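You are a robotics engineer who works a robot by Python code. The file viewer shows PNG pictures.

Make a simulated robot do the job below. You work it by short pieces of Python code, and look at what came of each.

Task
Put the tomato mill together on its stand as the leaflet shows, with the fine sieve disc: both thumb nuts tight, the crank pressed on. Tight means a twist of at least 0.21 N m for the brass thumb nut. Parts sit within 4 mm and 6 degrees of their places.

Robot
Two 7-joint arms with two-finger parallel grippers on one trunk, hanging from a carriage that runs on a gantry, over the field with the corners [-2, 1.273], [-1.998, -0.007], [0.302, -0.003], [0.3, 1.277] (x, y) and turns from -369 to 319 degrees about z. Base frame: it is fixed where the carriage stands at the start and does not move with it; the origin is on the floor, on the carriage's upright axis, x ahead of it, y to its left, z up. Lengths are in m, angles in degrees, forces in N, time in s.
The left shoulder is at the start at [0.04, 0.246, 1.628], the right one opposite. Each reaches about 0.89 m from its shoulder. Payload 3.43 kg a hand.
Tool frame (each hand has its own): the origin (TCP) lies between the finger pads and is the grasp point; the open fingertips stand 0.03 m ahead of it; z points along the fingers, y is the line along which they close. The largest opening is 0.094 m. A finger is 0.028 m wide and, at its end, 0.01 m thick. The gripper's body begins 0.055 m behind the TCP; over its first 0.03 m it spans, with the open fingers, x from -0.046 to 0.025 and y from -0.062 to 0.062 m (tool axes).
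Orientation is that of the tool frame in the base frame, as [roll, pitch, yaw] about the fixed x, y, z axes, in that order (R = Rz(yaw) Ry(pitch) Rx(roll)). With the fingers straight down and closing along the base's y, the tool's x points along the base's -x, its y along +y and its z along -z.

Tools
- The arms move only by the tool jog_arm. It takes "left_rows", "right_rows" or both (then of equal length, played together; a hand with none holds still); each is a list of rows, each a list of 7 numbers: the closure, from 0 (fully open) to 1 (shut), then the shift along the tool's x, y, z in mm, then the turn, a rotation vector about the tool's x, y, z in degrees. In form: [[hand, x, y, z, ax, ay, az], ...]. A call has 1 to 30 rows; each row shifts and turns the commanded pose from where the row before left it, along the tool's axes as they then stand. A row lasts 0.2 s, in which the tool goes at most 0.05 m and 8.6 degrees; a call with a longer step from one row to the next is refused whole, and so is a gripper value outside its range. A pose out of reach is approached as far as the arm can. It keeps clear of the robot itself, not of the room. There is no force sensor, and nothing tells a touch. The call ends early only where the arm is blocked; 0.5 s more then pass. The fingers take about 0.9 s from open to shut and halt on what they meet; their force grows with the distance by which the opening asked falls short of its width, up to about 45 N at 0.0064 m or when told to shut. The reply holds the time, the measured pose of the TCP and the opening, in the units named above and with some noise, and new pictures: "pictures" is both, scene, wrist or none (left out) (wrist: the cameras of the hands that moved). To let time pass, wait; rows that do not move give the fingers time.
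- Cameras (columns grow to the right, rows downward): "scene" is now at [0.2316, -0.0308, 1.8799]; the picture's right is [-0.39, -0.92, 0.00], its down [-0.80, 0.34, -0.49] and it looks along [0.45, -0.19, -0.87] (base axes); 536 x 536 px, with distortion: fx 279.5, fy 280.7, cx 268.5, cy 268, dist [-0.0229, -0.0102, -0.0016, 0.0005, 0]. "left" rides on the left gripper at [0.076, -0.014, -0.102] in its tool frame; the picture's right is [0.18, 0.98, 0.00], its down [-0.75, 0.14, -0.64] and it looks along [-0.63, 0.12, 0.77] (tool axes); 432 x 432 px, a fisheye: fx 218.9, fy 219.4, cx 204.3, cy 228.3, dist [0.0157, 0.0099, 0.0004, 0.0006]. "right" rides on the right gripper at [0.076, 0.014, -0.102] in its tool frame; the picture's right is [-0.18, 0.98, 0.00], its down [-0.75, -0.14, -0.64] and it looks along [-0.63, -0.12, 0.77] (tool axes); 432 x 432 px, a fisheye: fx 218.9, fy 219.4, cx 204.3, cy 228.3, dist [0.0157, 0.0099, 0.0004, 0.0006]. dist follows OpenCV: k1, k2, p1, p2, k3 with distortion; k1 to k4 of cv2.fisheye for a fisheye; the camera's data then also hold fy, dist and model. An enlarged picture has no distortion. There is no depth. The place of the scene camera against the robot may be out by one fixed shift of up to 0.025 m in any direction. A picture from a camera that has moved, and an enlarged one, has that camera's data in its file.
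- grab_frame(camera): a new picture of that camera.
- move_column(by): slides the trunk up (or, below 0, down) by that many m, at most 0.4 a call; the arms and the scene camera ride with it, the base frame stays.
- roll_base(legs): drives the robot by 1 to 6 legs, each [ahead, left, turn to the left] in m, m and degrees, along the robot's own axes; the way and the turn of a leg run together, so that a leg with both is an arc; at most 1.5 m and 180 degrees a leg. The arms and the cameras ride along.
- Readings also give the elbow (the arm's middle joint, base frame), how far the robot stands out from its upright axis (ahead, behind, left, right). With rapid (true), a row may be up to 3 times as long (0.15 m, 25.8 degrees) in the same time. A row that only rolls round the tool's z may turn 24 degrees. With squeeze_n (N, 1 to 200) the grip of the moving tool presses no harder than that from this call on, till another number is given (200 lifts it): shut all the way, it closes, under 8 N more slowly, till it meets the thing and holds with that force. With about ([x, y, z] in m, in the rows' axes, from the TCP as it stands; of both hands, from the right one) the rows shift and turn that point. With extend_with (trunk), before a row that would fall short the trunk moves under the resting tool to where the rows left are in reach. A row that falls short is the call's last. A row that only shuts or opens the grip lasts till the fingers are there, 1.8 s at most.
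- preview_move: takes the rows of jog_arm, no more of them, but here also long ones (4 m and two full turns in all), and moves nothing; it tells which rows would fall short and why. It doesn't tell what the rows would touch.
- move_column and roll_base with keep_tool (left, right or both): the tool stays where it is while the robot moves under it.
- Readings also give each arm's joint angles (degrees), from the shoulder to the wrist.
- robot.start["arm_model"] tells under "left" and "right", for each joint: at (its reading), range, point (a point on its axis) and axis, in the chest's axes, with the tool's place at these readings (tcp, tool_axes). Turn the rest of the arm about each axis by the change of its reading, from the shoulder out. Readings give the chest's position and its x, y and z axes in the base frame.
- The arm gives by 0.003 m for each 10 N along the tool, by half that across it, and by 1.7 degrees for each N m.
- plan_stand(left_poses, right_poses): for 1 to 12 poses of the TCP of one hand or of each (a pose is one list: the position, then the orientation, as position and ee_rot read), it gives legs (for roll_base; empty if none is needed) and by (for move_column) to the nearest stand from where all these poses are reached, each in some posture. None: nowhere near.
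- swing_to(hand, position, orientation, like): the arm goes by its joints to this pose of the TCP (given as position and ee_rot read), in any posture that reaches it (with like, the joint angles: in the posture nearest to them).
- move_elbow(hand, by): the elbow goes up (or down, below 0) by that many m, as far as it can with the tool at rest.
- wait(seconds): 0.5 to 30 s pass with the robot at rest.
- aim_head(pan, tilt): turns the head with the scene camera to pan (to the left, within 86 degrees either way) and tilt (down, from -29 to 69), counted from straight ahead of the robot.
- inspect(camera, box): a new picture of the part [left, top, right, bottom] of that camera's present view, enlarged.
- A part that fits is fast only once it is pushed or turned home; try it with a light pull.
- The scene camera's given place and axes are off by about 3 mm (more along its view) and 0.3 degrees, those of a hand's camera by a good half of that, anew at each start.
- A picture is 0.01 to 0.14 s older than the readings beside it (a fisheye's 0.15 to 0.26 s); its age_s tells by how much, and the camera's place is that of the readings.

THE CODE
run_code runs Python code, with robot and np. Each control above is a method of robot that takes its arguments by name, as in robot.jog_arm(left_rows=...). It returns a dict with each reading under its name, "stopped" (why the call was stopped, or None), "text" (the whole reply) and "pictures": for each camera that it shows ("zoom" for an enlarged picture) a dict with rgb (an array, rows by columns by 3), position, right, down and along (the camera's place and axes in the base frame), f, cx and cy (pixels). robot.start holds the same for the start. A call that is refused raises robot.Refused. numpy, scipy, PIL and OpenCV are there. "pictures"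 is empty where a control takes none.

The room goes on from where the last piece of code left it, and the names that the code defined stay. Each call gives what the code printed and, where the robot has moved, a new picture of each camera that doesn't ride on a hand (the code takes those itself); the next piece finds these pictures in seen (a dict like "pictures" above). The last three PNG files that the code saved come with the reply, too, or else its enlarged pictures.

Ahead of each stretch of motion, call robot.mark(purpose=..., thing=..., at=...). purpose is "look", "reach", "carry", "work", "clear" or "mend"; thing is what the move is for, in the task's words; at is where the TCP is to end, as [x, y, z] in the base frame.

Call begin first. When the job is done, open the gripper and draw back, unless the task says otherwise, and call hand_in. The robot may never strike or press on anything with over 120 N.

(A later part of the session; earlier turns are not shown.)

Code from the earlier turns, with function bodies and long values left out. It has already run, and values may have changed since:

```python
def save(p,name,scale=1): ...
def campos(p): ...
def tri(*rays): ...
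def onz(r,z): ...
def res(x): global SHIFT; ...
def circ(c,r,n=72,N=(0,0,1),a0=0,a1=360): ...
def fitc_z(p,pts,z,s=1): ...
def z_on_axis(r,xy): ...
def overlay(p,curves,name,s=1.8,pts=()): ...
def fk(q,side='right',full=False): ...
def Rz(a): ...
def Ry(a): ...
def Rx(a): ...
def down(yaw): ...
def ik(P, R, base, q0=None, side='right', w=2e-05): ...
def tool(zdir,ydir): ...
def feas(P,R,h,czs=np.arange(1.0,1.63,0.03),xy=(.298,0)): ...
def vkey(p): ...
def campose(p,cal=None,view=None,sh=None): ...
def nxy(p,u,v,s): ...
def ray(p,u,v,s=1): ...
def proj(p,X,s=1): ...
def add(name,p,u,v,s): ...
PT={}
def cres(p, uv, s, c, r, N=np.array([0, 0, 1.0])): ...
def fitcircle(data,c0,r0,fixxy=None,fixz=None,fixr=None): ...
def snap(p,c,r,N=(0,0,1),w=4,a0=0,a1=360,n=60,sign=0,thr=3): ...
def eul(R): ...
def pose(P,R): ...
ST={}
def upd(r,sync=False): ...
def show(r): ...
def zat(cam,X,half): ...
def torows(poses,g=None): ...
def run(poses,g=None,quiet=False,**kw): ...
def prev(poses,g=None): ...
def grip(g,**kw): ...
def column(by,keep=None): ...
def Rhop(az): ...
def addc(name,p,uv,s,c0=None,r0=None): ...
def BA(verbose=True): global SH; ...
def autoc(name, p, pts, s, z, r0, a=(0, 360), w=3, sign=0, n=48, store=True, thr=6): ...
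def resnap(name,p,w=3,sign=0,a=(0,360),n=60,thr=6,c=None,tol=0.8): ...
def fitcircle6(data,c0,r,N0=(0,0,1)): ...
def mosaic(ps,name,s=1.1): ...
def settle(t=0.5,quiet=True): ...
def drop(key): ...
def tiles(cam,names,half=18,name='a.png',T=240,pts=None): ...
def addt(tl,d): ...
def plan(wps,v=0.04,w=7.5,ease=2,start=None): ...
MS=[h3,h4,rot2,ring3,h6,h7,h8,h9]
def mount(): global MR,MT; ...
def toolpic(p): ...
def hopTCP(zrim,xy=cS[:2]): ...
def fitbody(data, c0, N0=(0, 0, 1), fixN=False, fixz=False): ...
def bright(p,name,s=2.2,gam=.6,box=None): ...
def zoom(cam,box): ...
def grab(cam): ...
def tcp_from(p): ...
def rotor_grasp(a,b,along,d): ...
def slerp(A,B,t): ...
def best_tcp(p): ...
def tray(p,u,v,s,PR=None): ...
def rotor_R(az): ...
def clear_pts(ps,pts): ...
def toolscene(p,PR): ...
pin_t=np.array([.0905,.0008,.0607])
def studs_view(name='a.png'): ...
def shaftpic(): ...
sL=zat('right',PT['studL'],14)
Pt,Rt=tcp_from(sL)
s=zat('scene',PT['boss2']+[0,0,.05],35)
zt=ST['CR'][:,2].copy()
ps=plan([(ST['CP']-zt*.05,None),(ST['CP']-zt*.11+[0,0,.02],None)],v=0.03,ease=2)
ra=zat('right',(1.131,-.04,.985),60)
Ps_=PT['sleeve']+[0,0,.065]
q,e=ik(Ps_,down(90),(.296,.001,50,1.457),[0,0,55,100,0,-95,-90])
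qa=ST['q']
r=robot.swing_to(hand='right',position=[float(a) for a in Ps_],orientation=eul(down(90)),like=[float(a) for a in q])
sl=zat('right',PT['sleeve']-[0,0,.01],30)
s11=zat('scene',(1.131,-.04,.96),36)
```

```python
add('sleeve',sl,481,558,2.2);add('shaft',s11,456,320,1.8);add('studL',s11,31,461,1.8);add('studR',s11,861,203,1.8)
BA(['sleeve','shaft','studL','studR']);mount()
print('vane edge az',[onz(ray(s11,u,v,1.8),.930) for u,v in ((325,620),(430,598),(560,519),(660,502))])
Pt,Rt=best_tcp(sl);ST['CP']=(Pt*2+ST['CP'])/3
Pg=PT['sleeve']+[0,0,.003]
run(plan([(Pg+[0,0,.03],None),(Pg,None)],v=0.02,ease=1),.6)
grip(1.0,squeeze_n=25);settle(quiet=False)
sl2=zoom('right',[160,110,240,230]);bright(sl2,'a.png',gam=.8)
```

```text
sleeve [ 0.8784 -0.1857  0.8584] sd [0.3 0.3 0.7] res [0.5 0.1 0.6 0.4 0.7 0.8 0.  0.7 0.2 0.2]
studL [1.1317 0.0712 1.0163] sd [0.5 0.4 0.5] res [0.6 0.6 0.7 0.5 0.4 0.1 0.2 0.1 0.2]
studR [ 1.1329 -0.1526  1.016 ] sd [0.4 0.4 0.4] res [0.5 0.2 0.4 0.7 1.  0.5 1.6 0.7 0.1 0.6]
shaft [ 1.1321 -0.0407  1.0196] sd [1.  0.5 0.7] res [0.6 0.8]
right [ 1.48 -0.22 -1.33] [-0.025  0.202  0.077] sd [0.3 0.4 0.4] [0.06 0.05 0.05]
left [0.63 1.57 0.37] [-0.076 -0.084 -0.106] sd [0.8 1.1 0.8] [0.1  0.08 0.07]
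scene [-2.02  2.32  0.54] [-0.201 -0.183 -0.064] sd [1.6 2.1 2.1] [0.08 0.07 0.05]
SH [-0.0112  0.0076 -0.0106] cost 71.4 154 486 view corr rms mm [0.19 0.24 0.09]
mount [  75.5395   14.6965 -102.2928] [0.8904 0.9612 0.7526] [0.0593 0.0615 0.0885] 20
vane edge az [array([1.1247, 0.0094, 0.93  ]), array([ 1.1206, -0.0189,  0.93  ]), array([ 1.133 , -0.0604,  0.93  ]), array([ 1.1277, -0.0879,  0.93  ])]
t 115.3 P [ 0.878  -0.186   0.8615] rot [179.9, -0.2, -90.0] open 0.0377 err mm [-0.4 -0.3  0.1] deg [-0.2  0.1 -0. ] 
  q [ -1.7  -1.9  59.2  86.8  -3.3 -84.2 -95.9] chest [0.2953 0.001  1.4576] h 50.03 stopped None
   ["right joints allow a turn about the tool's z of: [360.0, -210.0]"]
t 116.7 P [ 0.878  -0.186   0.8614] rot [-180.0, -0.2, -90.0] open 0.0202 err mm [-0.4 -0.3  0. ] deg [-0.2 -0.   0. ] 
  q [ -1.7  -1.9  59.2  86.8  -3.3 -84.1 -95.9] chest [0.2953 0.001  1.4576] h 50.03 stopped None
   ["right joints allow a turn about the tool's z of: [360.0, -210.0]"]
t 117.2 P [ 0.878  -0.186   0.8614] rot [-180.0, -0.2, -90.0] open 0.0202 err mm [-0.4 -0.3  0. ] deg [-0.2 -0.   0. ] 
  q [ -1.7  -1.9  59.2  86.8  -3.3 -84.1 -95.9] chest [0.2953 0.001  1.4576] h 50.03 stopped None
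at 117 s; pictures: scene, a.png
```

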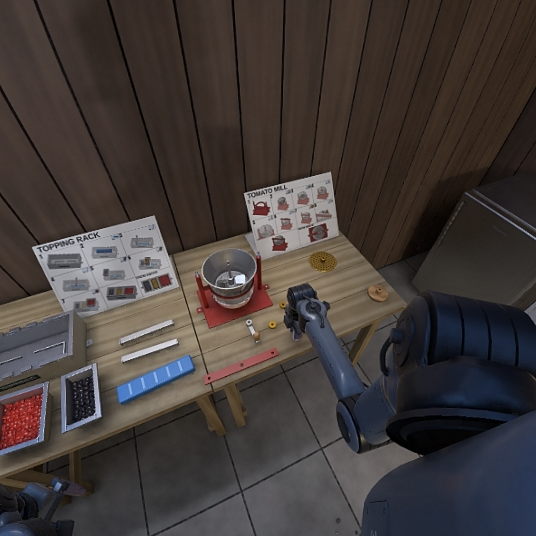

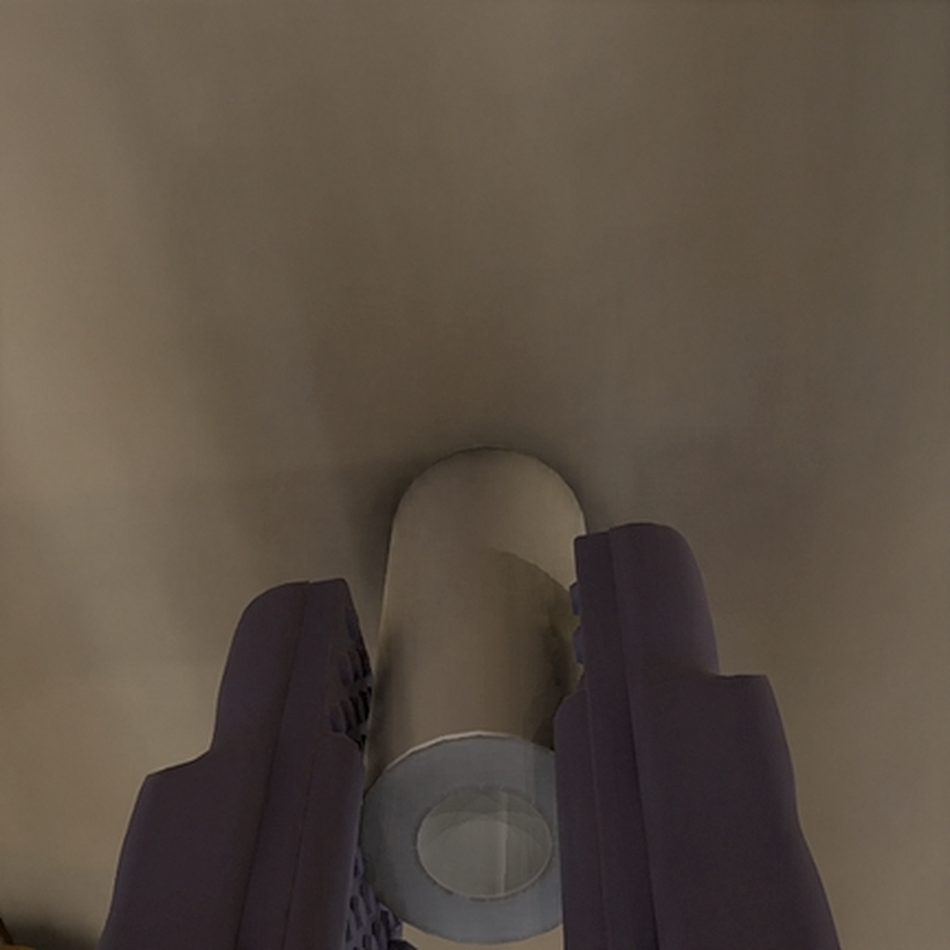

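```python
tp=toolpic(sl2)
st_,Ns,e=fitbody([(tp,[(417,845),(484,787),(552,840),(484,899)],2.2,0,.0058),(tp,[(405,757),(480,731),(540,742),(480,945),(400,920)],2.2,0,.011),(tp,[(398,510),(430,467),(490,447),(545,462),(580,505)],2.2,.058,.011)],(0,0,.003),(0,0,-1),fixz=True);print(st_,Ns,e)
sb_t=st_-Ns*.058;print(sb_t)
robot.mark(purpose='carry',thing='sleeve',at=[1.132,-0.041,0.996])
Rs=down(90);Ps0=PT['shaft']+[0,0,.012]-Rs@sb_t;print(Ps0)
ps=plan([(ST['CP']+[0.005,0,.08],None),([1.0,-.11,1.085],Rs),(Ps0+[-.03,-.01,.008],Rs),(Ps0,Rs)],v=0.04,ease=2);prev(ps+plan([(Ps0-[0,0,.1],Rs)],start=ps[-1]))
C=clear_pts(ps,[sb_t]);print(np.round(C[:,0],3))
```

```text
[-0.0006  0.0002  0.003 ] [ 0.0049 -0.0007 -1.    ] [0.28, 0.76, 0.16]
[-0.0009  0.0002  0.061 ]
[ 1.1323 -0.0415  1.0926]
18 rows: every row is in reach
[[ 0.879 -0.185  0.813]
 [ 0.884 -0.183  0.838]
 [ 0.895 -0.177  0.874]
 [ 0.91  -0.167  0.907]
 [ 0.93  -0.155  0.937]
 [ 0.952 -0.14   0.964]
 [ 0.976 -0.125  0.989]
 [ 1.002 -0.109  1.011]
 [ 1.032 -0.091  1.027]
 [ 1.064 -0.073  1.034]
 [ 1.097 -0.055  1.036]
 [ 1.12  -0.045  1.034]
 [ 1.132 -0.041  1.032]]
at 117 s; pictures: scene
```

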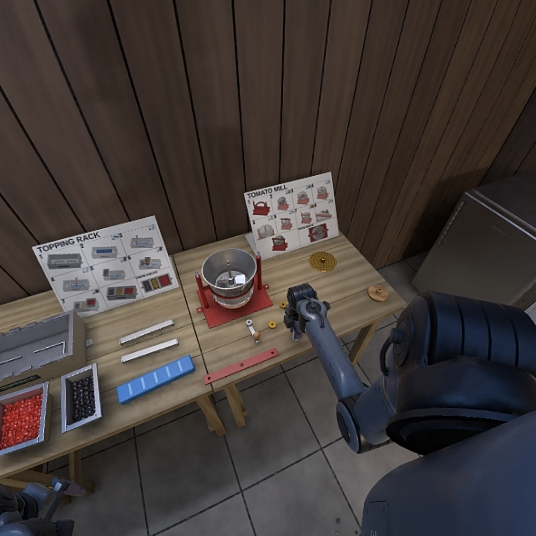

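```python
run(ps);settle(quiet=False)
w1=zoom('right',[170,110,230,190]);MS.append(w1);Pt,Rt=tcp_from(w1);sbw=Pt+Rt@sb_t;print('sleeve bottom',sbw,ST['P']+ST['R']@sb_t,PT['shaft'])
overlay(w1,[circ(sbw,.011),circ(PT['shaft']-[0,0,.0155],.005),circ(PT['shaft']-[0,0,.001],.0035)],'a.png',2.2)
s12=zat('scene',PT['shaft']+[0,0,.01],16);overlay(s12,[circ(sbw,.011),circ(PT['shaft']-[0,0,.0155],.005)],'b.png',1.8,[PT['shaft']])
w2=zoom('right',[110,20,290,200]);bright(w2,'c.png',gam=.8)
```

```text
t 120.3 P [ 1.1328 -0.0393  1.0923] rot [-180.0, 0.1, -90.0] open 0.0202 err mm [ 0.5  2.2 -0.3] deg [ 0.1 -0.   0. ] 
  q [  38.    29.1   33.    54.1   -3.6 -100.5  -79.3] chest [0.2953 0.0011 1.4576] h 50.03 stopped None
   ["right joints allow a turn about the tool's z of: [320.0, -150.0]"]
t 120.8 P [ 1.1325 -0.0394  1.0921] rot [-180.0, 0.2, -90.0] open 0.0202 err mm [ 0.2  2.1 -0.5] deg [ 0.2 -0.   0. ] 
  q [  38.    29.1   33.    54.2   -3.6 -100.5  -79.4] chest [0.2953 0.001  1.4576] h 50.03 stopped None
sleeve bottom [ 1.1333 -0.0401  1.0328] [ 1.1323 -0.0383  1.0311] [ 1.1321 -0.0407  1.0196]
at 121 s; pictures: scene, a.png, b.png, c.png
```

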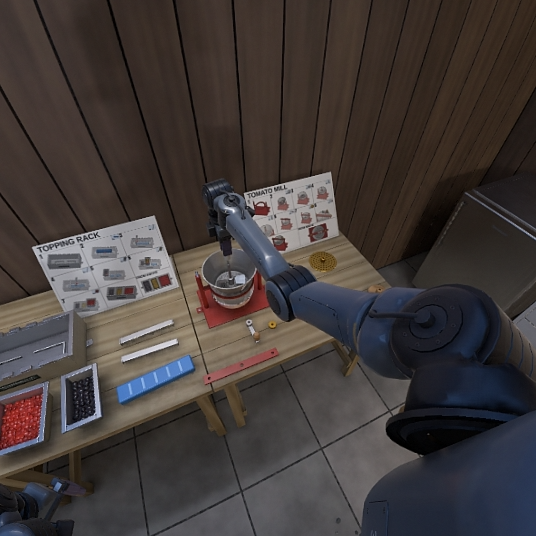

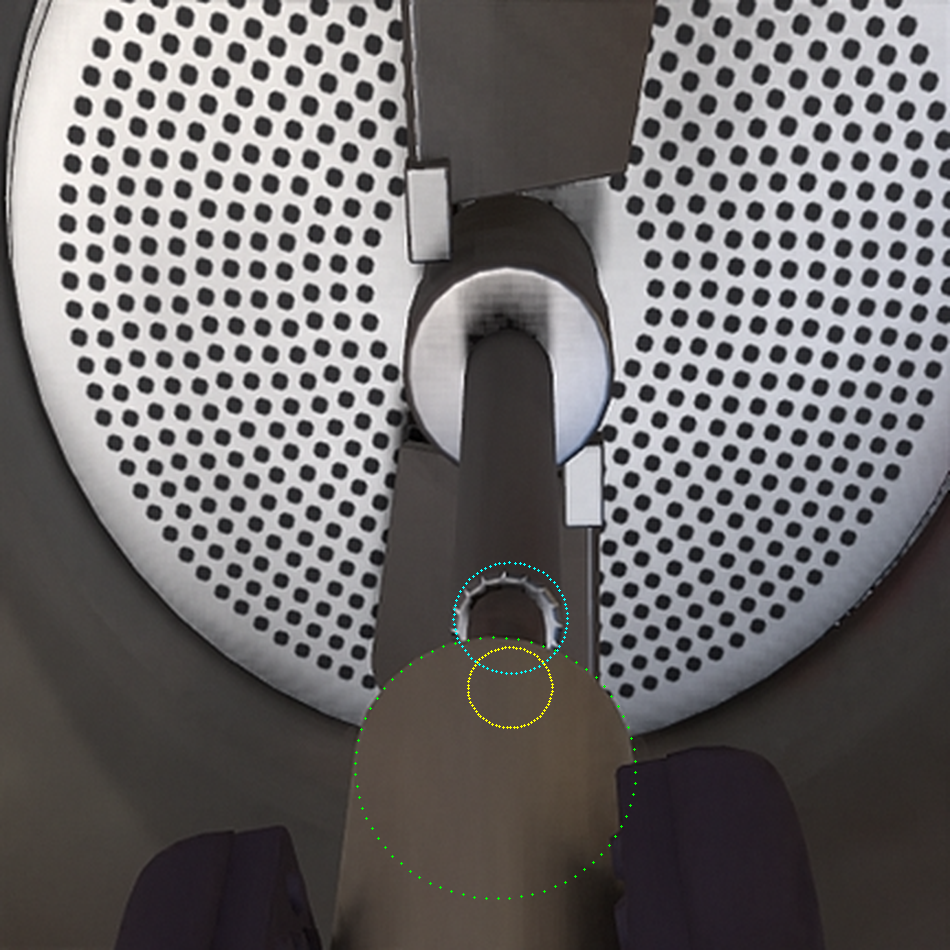

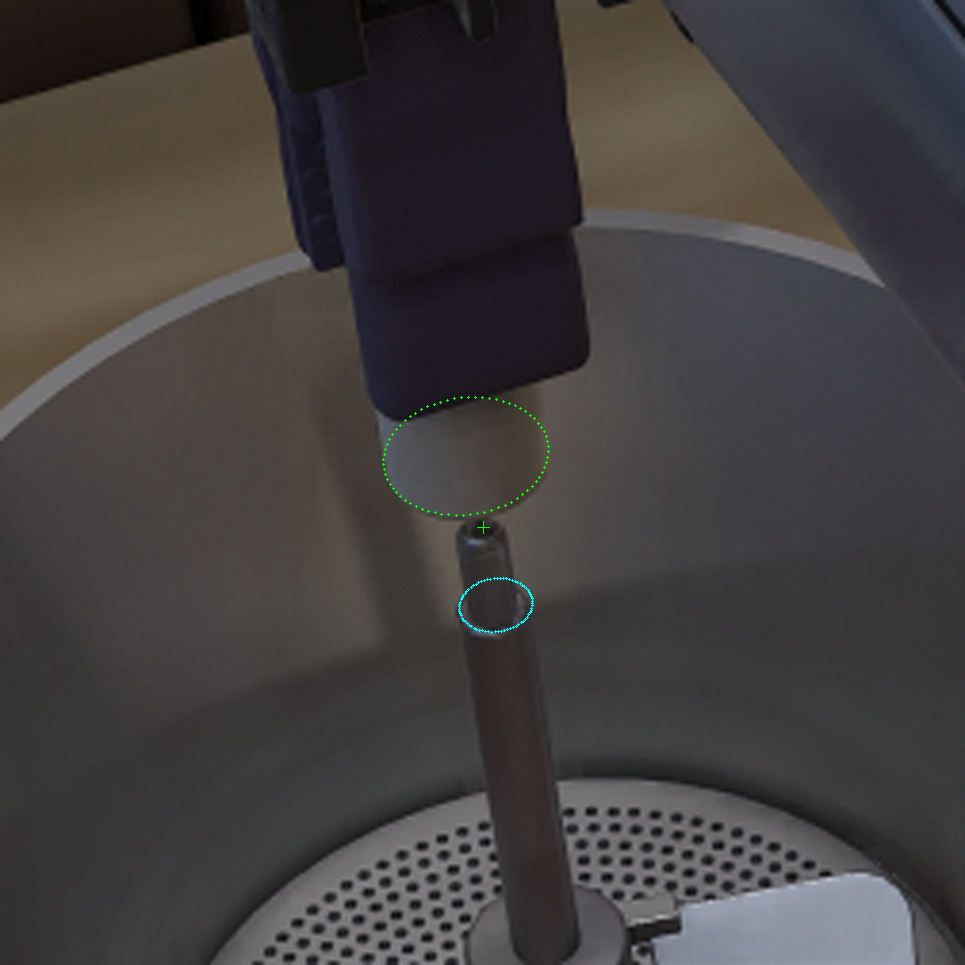

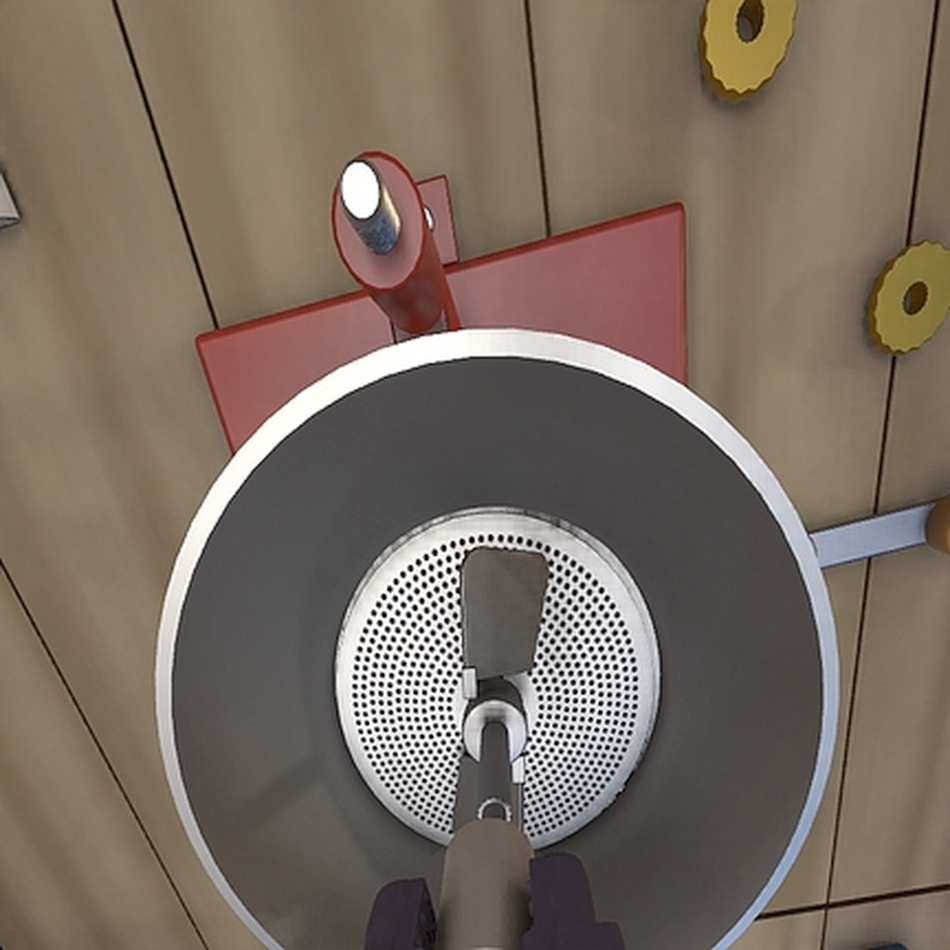

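```python
add('studR',w2,359,190,2.2)
P0=ST['CP']+[-.001,-.0003,0]
run(plan([(P0+[0,0,-.006],None),(P0+[0,0,-.036],None)],v=0.008,ease=1));settle(quiet=False)
w3=zoom('right',[160,110,240,230]);mosaic([sl2,w3],'a.png')
s13=zat('scene',PT['shaft']-[0,0,.02],22);bright(s13,'b.png',1.5,.7)
```

```text
t 122.3 P [ 1.1346 -0.0422  1.0652] rot [-179.5, 0.5, -90.0] open 0.0202 err mm [ 3.3 -0.4  8.6] deg [ 0.5 -0.5 -0. ] 
  q [ 37.4  28.9  33.6  50.4  -3.9 -95.9 -79.3] chest [0.2964 0.0005 1.4583] h 50.03 stopped None
   ["right joints allow a turn about the tool's z of: [310.0, -150.0]"]
t 122.8 P [ 1.1345 -0.0422  1.0652] rot [-179.7, 0.4, -90.1] open 0.0202 err mm [ 3.2 -0.4  8.6] deg [ 0.4 -0.3 -0.1] 
  q [ 37.4  28.9  33.6  50.4  -3.9 -96.  -79.3] chest [0.2964 0.0005 1.4581] h 50.03 stopped None
at 123 s; pictures: scene, a.png, b.png
```

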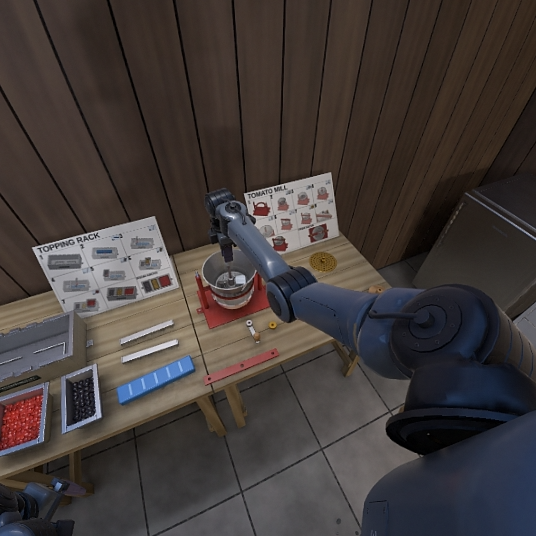

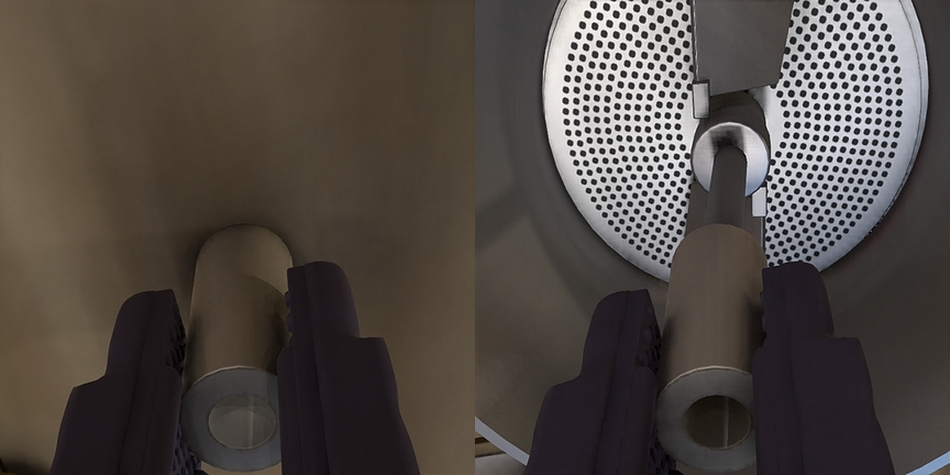

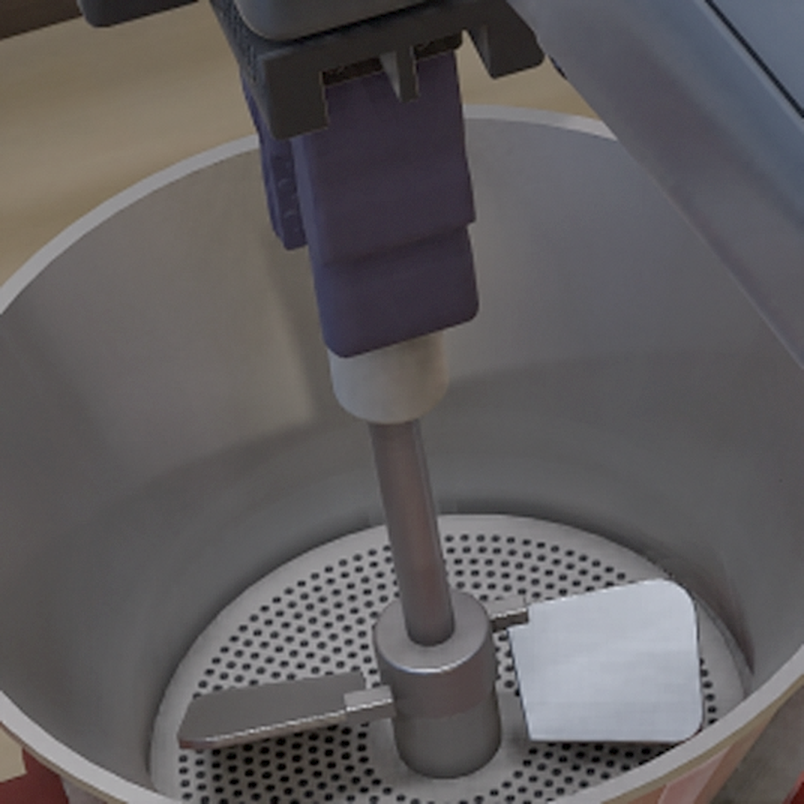

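```python
robot.mark(purpose='mend',thing='sleeve',at=[1.132,-0.041,1.066])
run(plan([(ST['CP']+[0,0,.0098],None)],v=0.005,ease=0));settle(quiet=False)
w4=zoom('right',[175,130,220,185]);bright(w4,'a.png',gam=.7);MS.append(w4)
s14=zat('scene',PT['shaft']-[0,0,.025],11);bright(s14,'b.png',1.8,.7)
```

```text
t 123.5 P [ 1.1304 -0.0426  1.0668] rot [-179.9, 0.1, -90.0] open 0.0202 err mm [-0.9 -0.8  0.4] deg [ 0.1 -0.1 -0. ] 
  q [ 36.9  28.7  33.4  51.7  -3.9 -97.1 -79. ] chest [0.2947 0.0009 1.4577] h 50.03 stopped None
   ["right joints allow a turn about the tool's z of: [320.0, -150.0]"]
t 124.0 P [ 1.1303 -0.0425  1.0667] rot [-179.9, 0.2, -90.0] open 0.0202 err mm [-1.  -0.7  0.3] deg [ 0.2 -0.1 -0. ] 
  q [ 36.9  28.7  33.5  51.7  -3.9 -97.  -79. ] chest [0.2946 0.0009 1.4578] h 50.03 stopped None
at 124 s; pictures: scene, a.png, b.png
```

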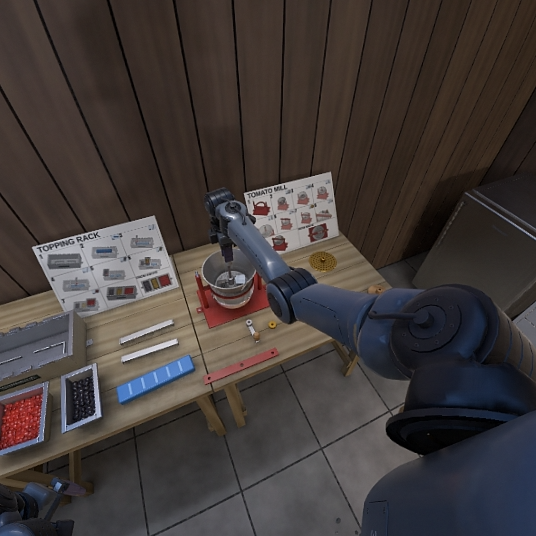

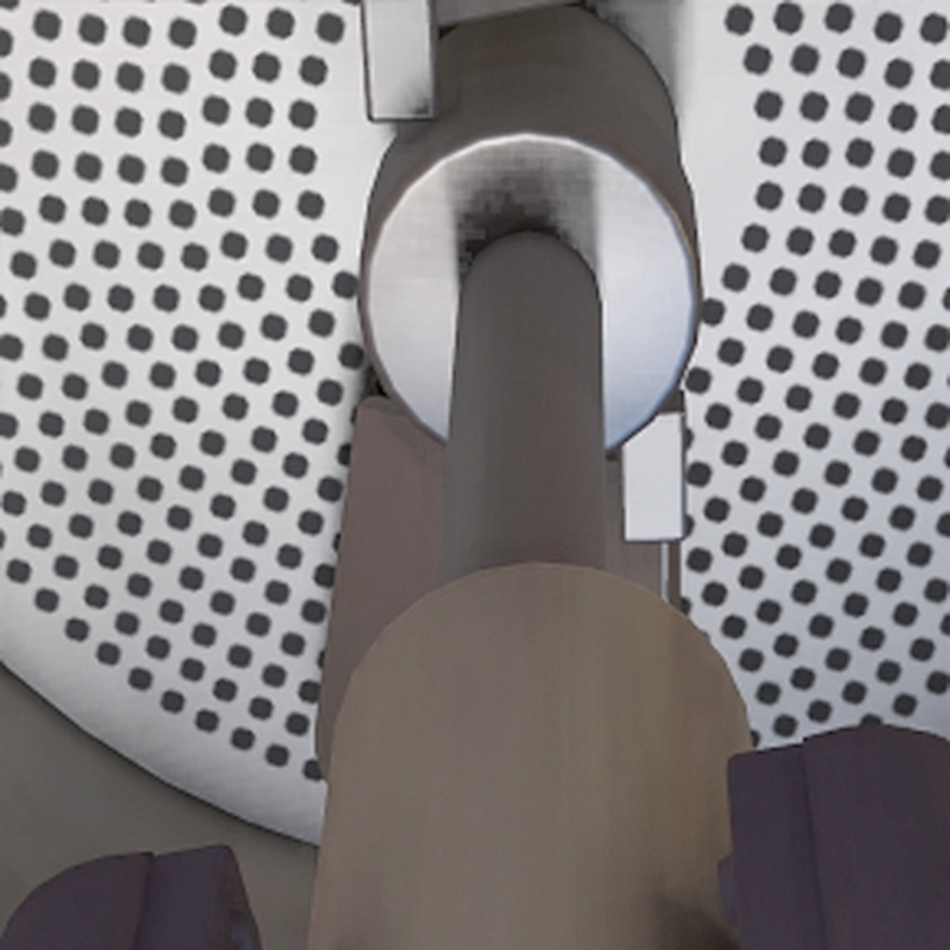

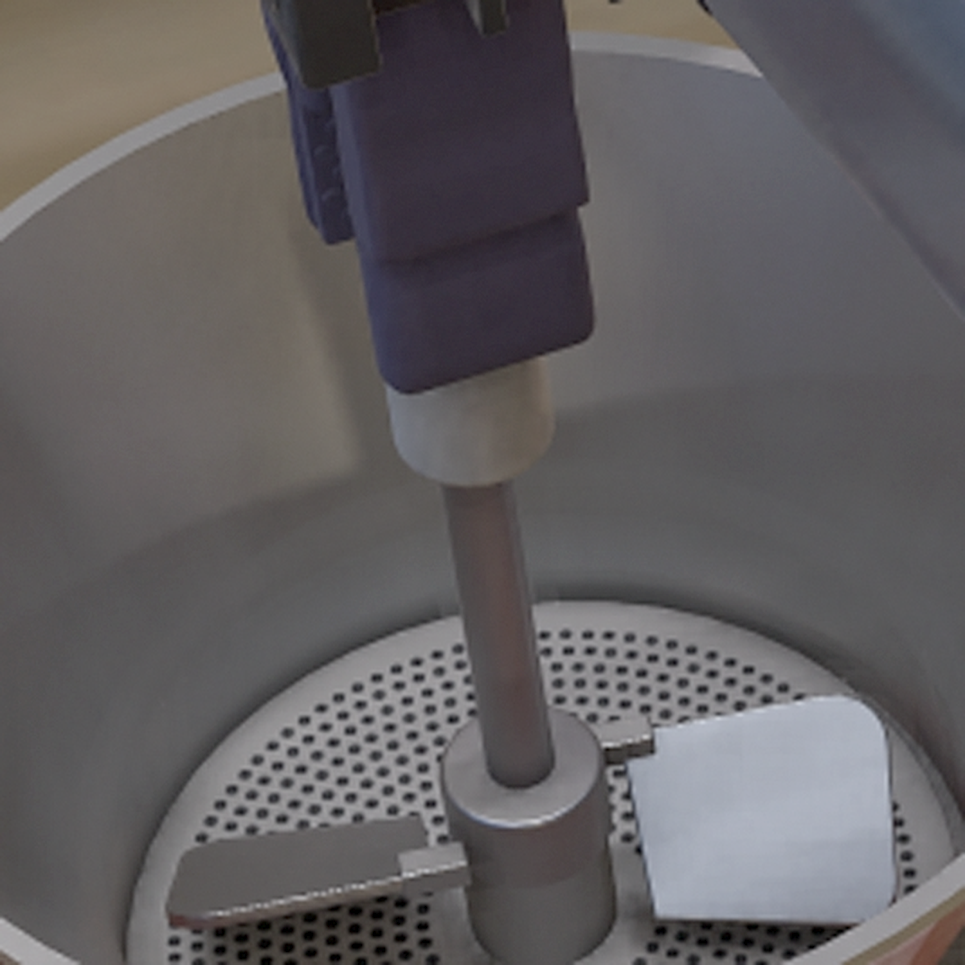

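```python
robot.mark(purpose='carry',thing='sleeve',at=[1.132,-0.041,0.996])
P0=ST['CP']+[.0013,.0003,0]
run([(P0,ST['CR']),(P0,ST['CR']),(P0-[0,0,.002],ST['CR']),(P0-[0,0,.0045],ST['CR'])]);settle(quiet=False)
w5=zoom('right',[175,130,220,185]);bright(w5,'a.png',gam=.7);Pt,Rt=tcp_from(w5);print(Pt)
s15=zat('scene',PT['shaft']-[0,0,.025],11);bright(s15,'b.png',1.8,.7)
```

```text
t 125.3 P [ 1.1327 -0.0406  1.0613] rot [-179.9, 0.2, -90.0] open 0.0202 err mm [ 0.1  0.9 -0.6] deg [ 0.2 -0.1 -0. ] 
  q [ 37.3  28.9  33.2  50.3  -4.  -96.1 -79. ] chest [0.2946 0.001  1.4578] h 50.03 stopped None
   ["right joints allow a turn about the tool's z of: [320.0, -150.0]"]
t 125.8 P [ 1.1329 -0.0408  1.0615] rot [-179.9, 0.2, -90.0] open 0.0202 err mm [ 0.3  0.7 -0.4] deg [ 0.2 -0.1 -0. ] 
  q [ 37.3  28.9  33.2  50.3  -4.  -96.1 -79. ] chest [0.2946 0.0009 1.4578] h 50.03 stopped None
[ 1.1326 -0.0414  1.0632]
at 126 s; pictures: scene, a.png, b.png
```

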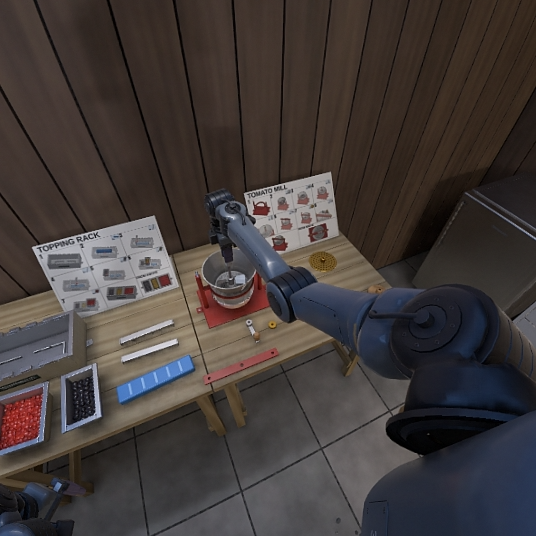

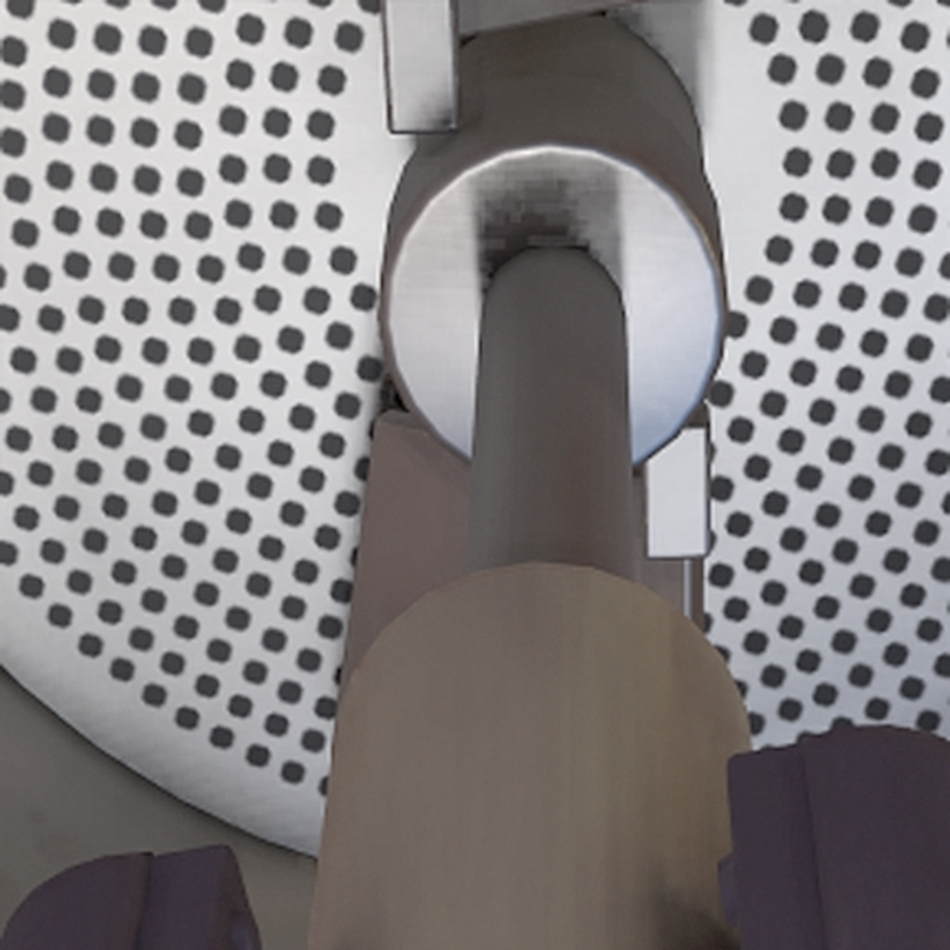

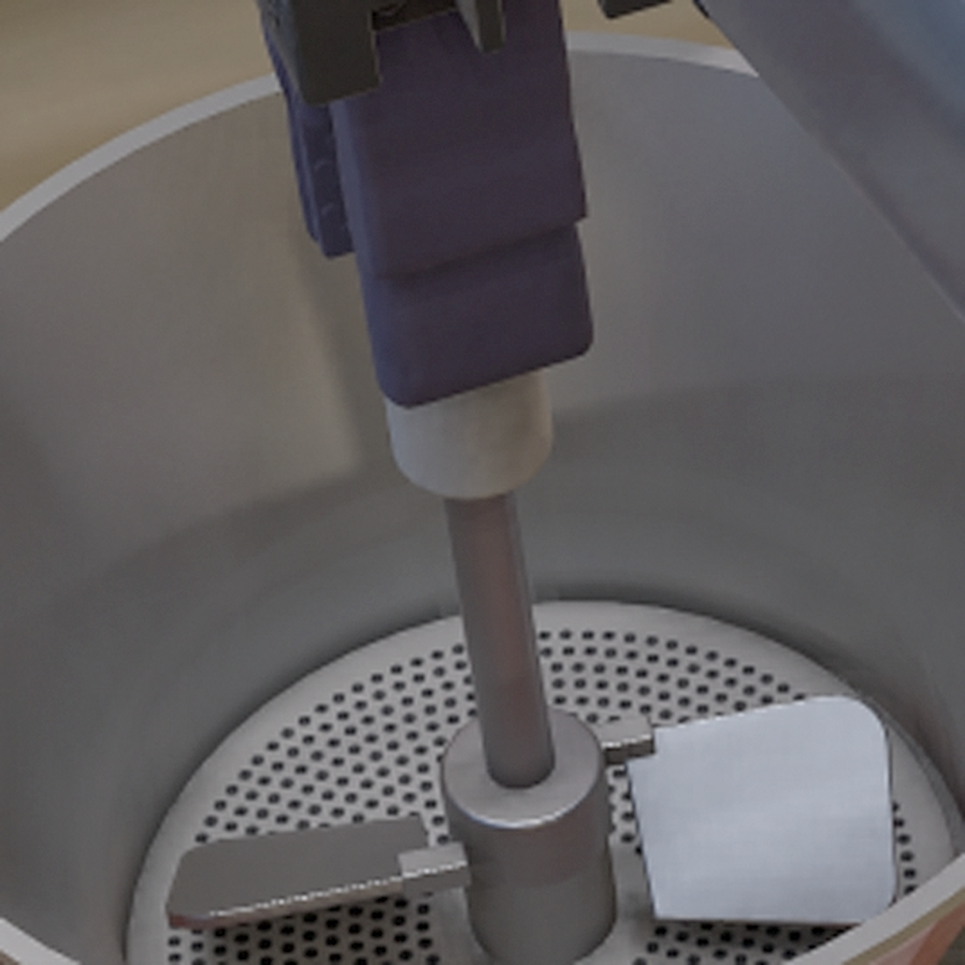

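```python
P0=ST['CP'].copy()
ps=plan([(P0+[-.0005,.0004,-.0655],None)],v=0.014,ease=2);prev(ps)
run(ps);settle(quiet=False)
s16=zat('scene',PT['shaft']-[0,0,.06],22);bright(s16,'b.png',1.5,.7)
w6=zoom('right',[160,110,240,230]);bright(w6,'a.png',1.8,.7)
```

```text
7 rows: every row is in reach
t 127.6 P [ 1.1332 -0.0408  0.9968] rot [-179.8, 0.2, -90.0] open 0.0202 err mm [1.1 0.3 0.4] deg [ 0.2 -0.2 -0. ] 
  q [ 38.6  30.1  31.7  37.2  -4.1 -84.4 -78.5] chest [0.2946 0.0009 1.4578] h 50.03 stopped None
   ["right joints allow a turn about the tool's z of: [290.0, -130.0]"]
t 128.1 P [ 1.133  -0.0408  0.9963] rot [-179.9, 0.2, -90.0] open 0.0202 err mm [ 0.9  0.3 -0.1] deg [ 0.2 -0.1 -0. ] 
  q [ 38.6  30.1  31.7  37.1  -4.1 -84.4 -78.5] chest [0.2946 0.0009 1.4578] h 50.03 stopped None
at 128 s; pictures: scene, b.png, a.png
```

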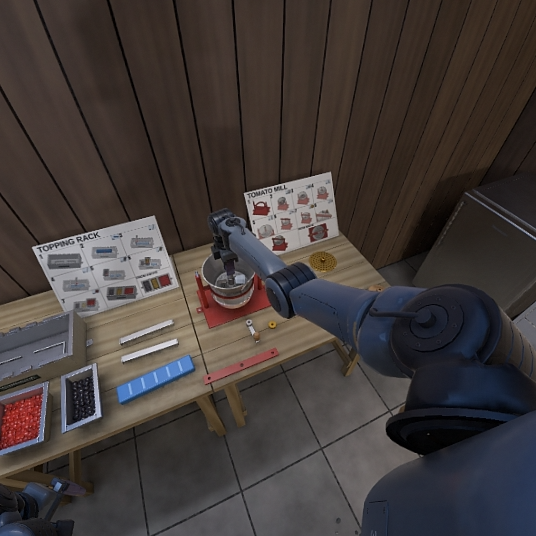

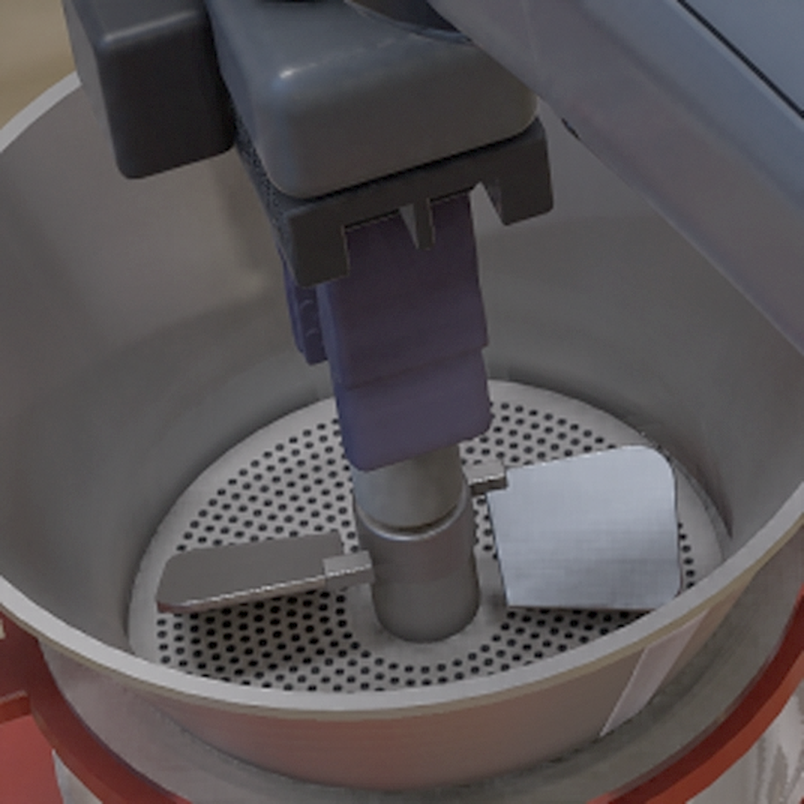

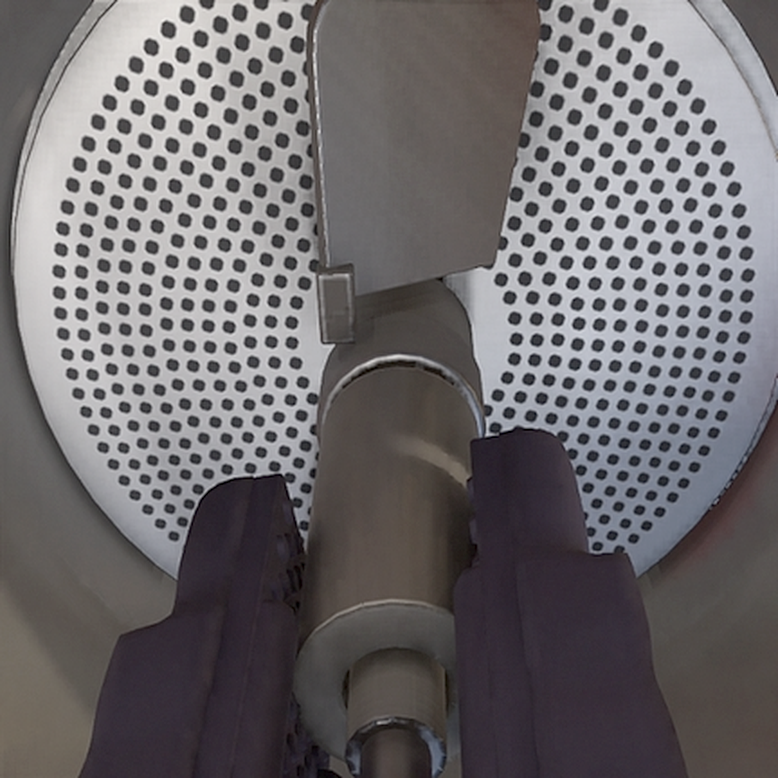

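```python
PRs=best_tcp(w4)
for u,v in ((410,394),(500,366),(580,342)):
    o,d=tray(s14,u,v,1.8,PRs);print('fingertip',(o+d*(.0190-o[1])/d[1])*1e3)
bd=PT['barL']-PT['barR'];byaw=np.degrees(np.arctan2(bd[1],bd[0]));print(byaw,np.linalg.norm(bd))
robot.mark(purpose='clear',thing='sleeve',at=[1.132,-0.04,1.07])
grip(0.62,squeeze_n=200)
robot.mark(purpose='reach',thing='cross bar',at=[0.8586,0.0264,0.831])
Rb=down(byaw);Pb=np.r_[PT['barM'][:2],.875]
ps=plan([(ST['CP']+[0,0,.085],None),([1.02,-.02,1.07],Rb),(Pb+[0.02,0,.07],Rb),(Pb,Rb)],v=0.042,ease=2);prev(ps);print(np.round([p for p,_ in ps],3))
```

```text
fingertip [-12.5477  19.      30.6619]
fingertip [-0.1006 19.     30.5888]
fingertip [11.0217 19.     30.6882]
89.39413013569639 0.22390741238547393
t 128.8 P [ 1.133  -0.0408  0.9963] rot [-179.9, 0.2, -90.0] open 0.036 err mm [ 0.9  0.3 -0.1] deg [ 0.2 -0.1 -0. ] 
  q [ 38.6  30.1  31.7  37.1  -4.1 -84.4 -78.5] chest [0.2946 0.0009 1.4578] h 50.03 stopped None
   ["right joints allow a turn about the tool's z of: [290.0, -130.0]"]
13 rows: every row is in reach
[[ 1.132 -0.041  1.009]
 [ 1.128 -0.04   1.035]
 [ 1.109 -0.037  1.068]
 [ 1.073 -0.03   1.075]
 [ 1.036 -0.022  1.065]
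 [ 1.003 -0.013  1.048]
 [ 0.972 -0.004  1.026]
 [ 0.943  0.005  1.002]
 [ 0.916  0.013  0.975]
 [ 0.892  0.02   0.944]
 [ 0.873  0.024  0.911]
 [ 0.863  0.026  0.887]
 [ 0.859  0.026  0.875]]
at 129 s; pictures: scene
```

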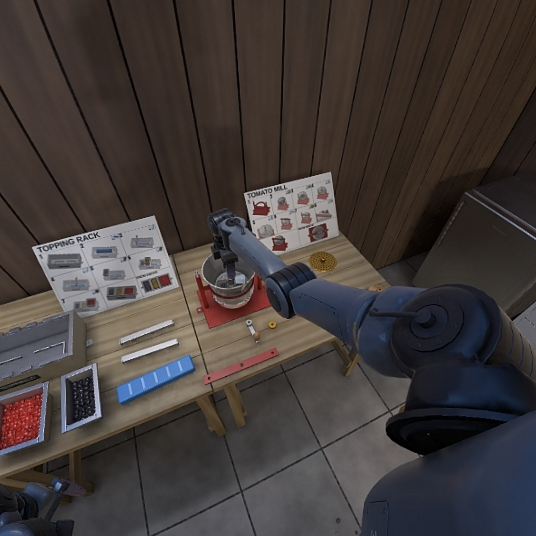

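```python
ps=plan([(ST['CP']+[0,0,.05],None),(ST['CP']+[0,0,.088],None),([1.02,-.02,1.07],Rb),(Pb+[0.02,0,.07],Rb),(Pb,Rb)],v=0.042,ease=2);print(np.round([p for p,_ in ps[:5]],3))
run(ps,np.interp(np.arange(len(ps)),[0,3,8],[.62,.62,.48]));settle()
g=grab('right');MS.append(g);save(g,'b.png',2.2)
tlb=tiles('right',['barR','barM','crankH','crankK'],half=20,T=480)
s17=zat('scene',(1.131,-.04,.97),36);bright(s17,'c.png',1.8,.8)
```

```text
[[ 1.132 -0.041  1.01 ]
 [ 1.132 -0.041  1.037]
 [ 1.126 -0.04   1.075]
 [ 1.086 -0.032  1.078]
 [ 1.047 -0.025  1.07 ]]
t 131.9 P [0.858  0.0259 0.8743] rot [-179.9, 0.1, -90.6] open 0.0486 err mm [-0.7 -0.1 -0.7] deg [ 0.1  -0.1   0.01] 
  q [ -1.4  -0.9  25.9  88.    2.4 -86.3 -67.8] chest [0.2947 0.001  1.4579] h 50.03 stopped None
   ["right joints allow a turn about the tool's z of: [220.0, -220.0]"]
at 132 s; pictures: scene, b.png, a.png, c.png
```

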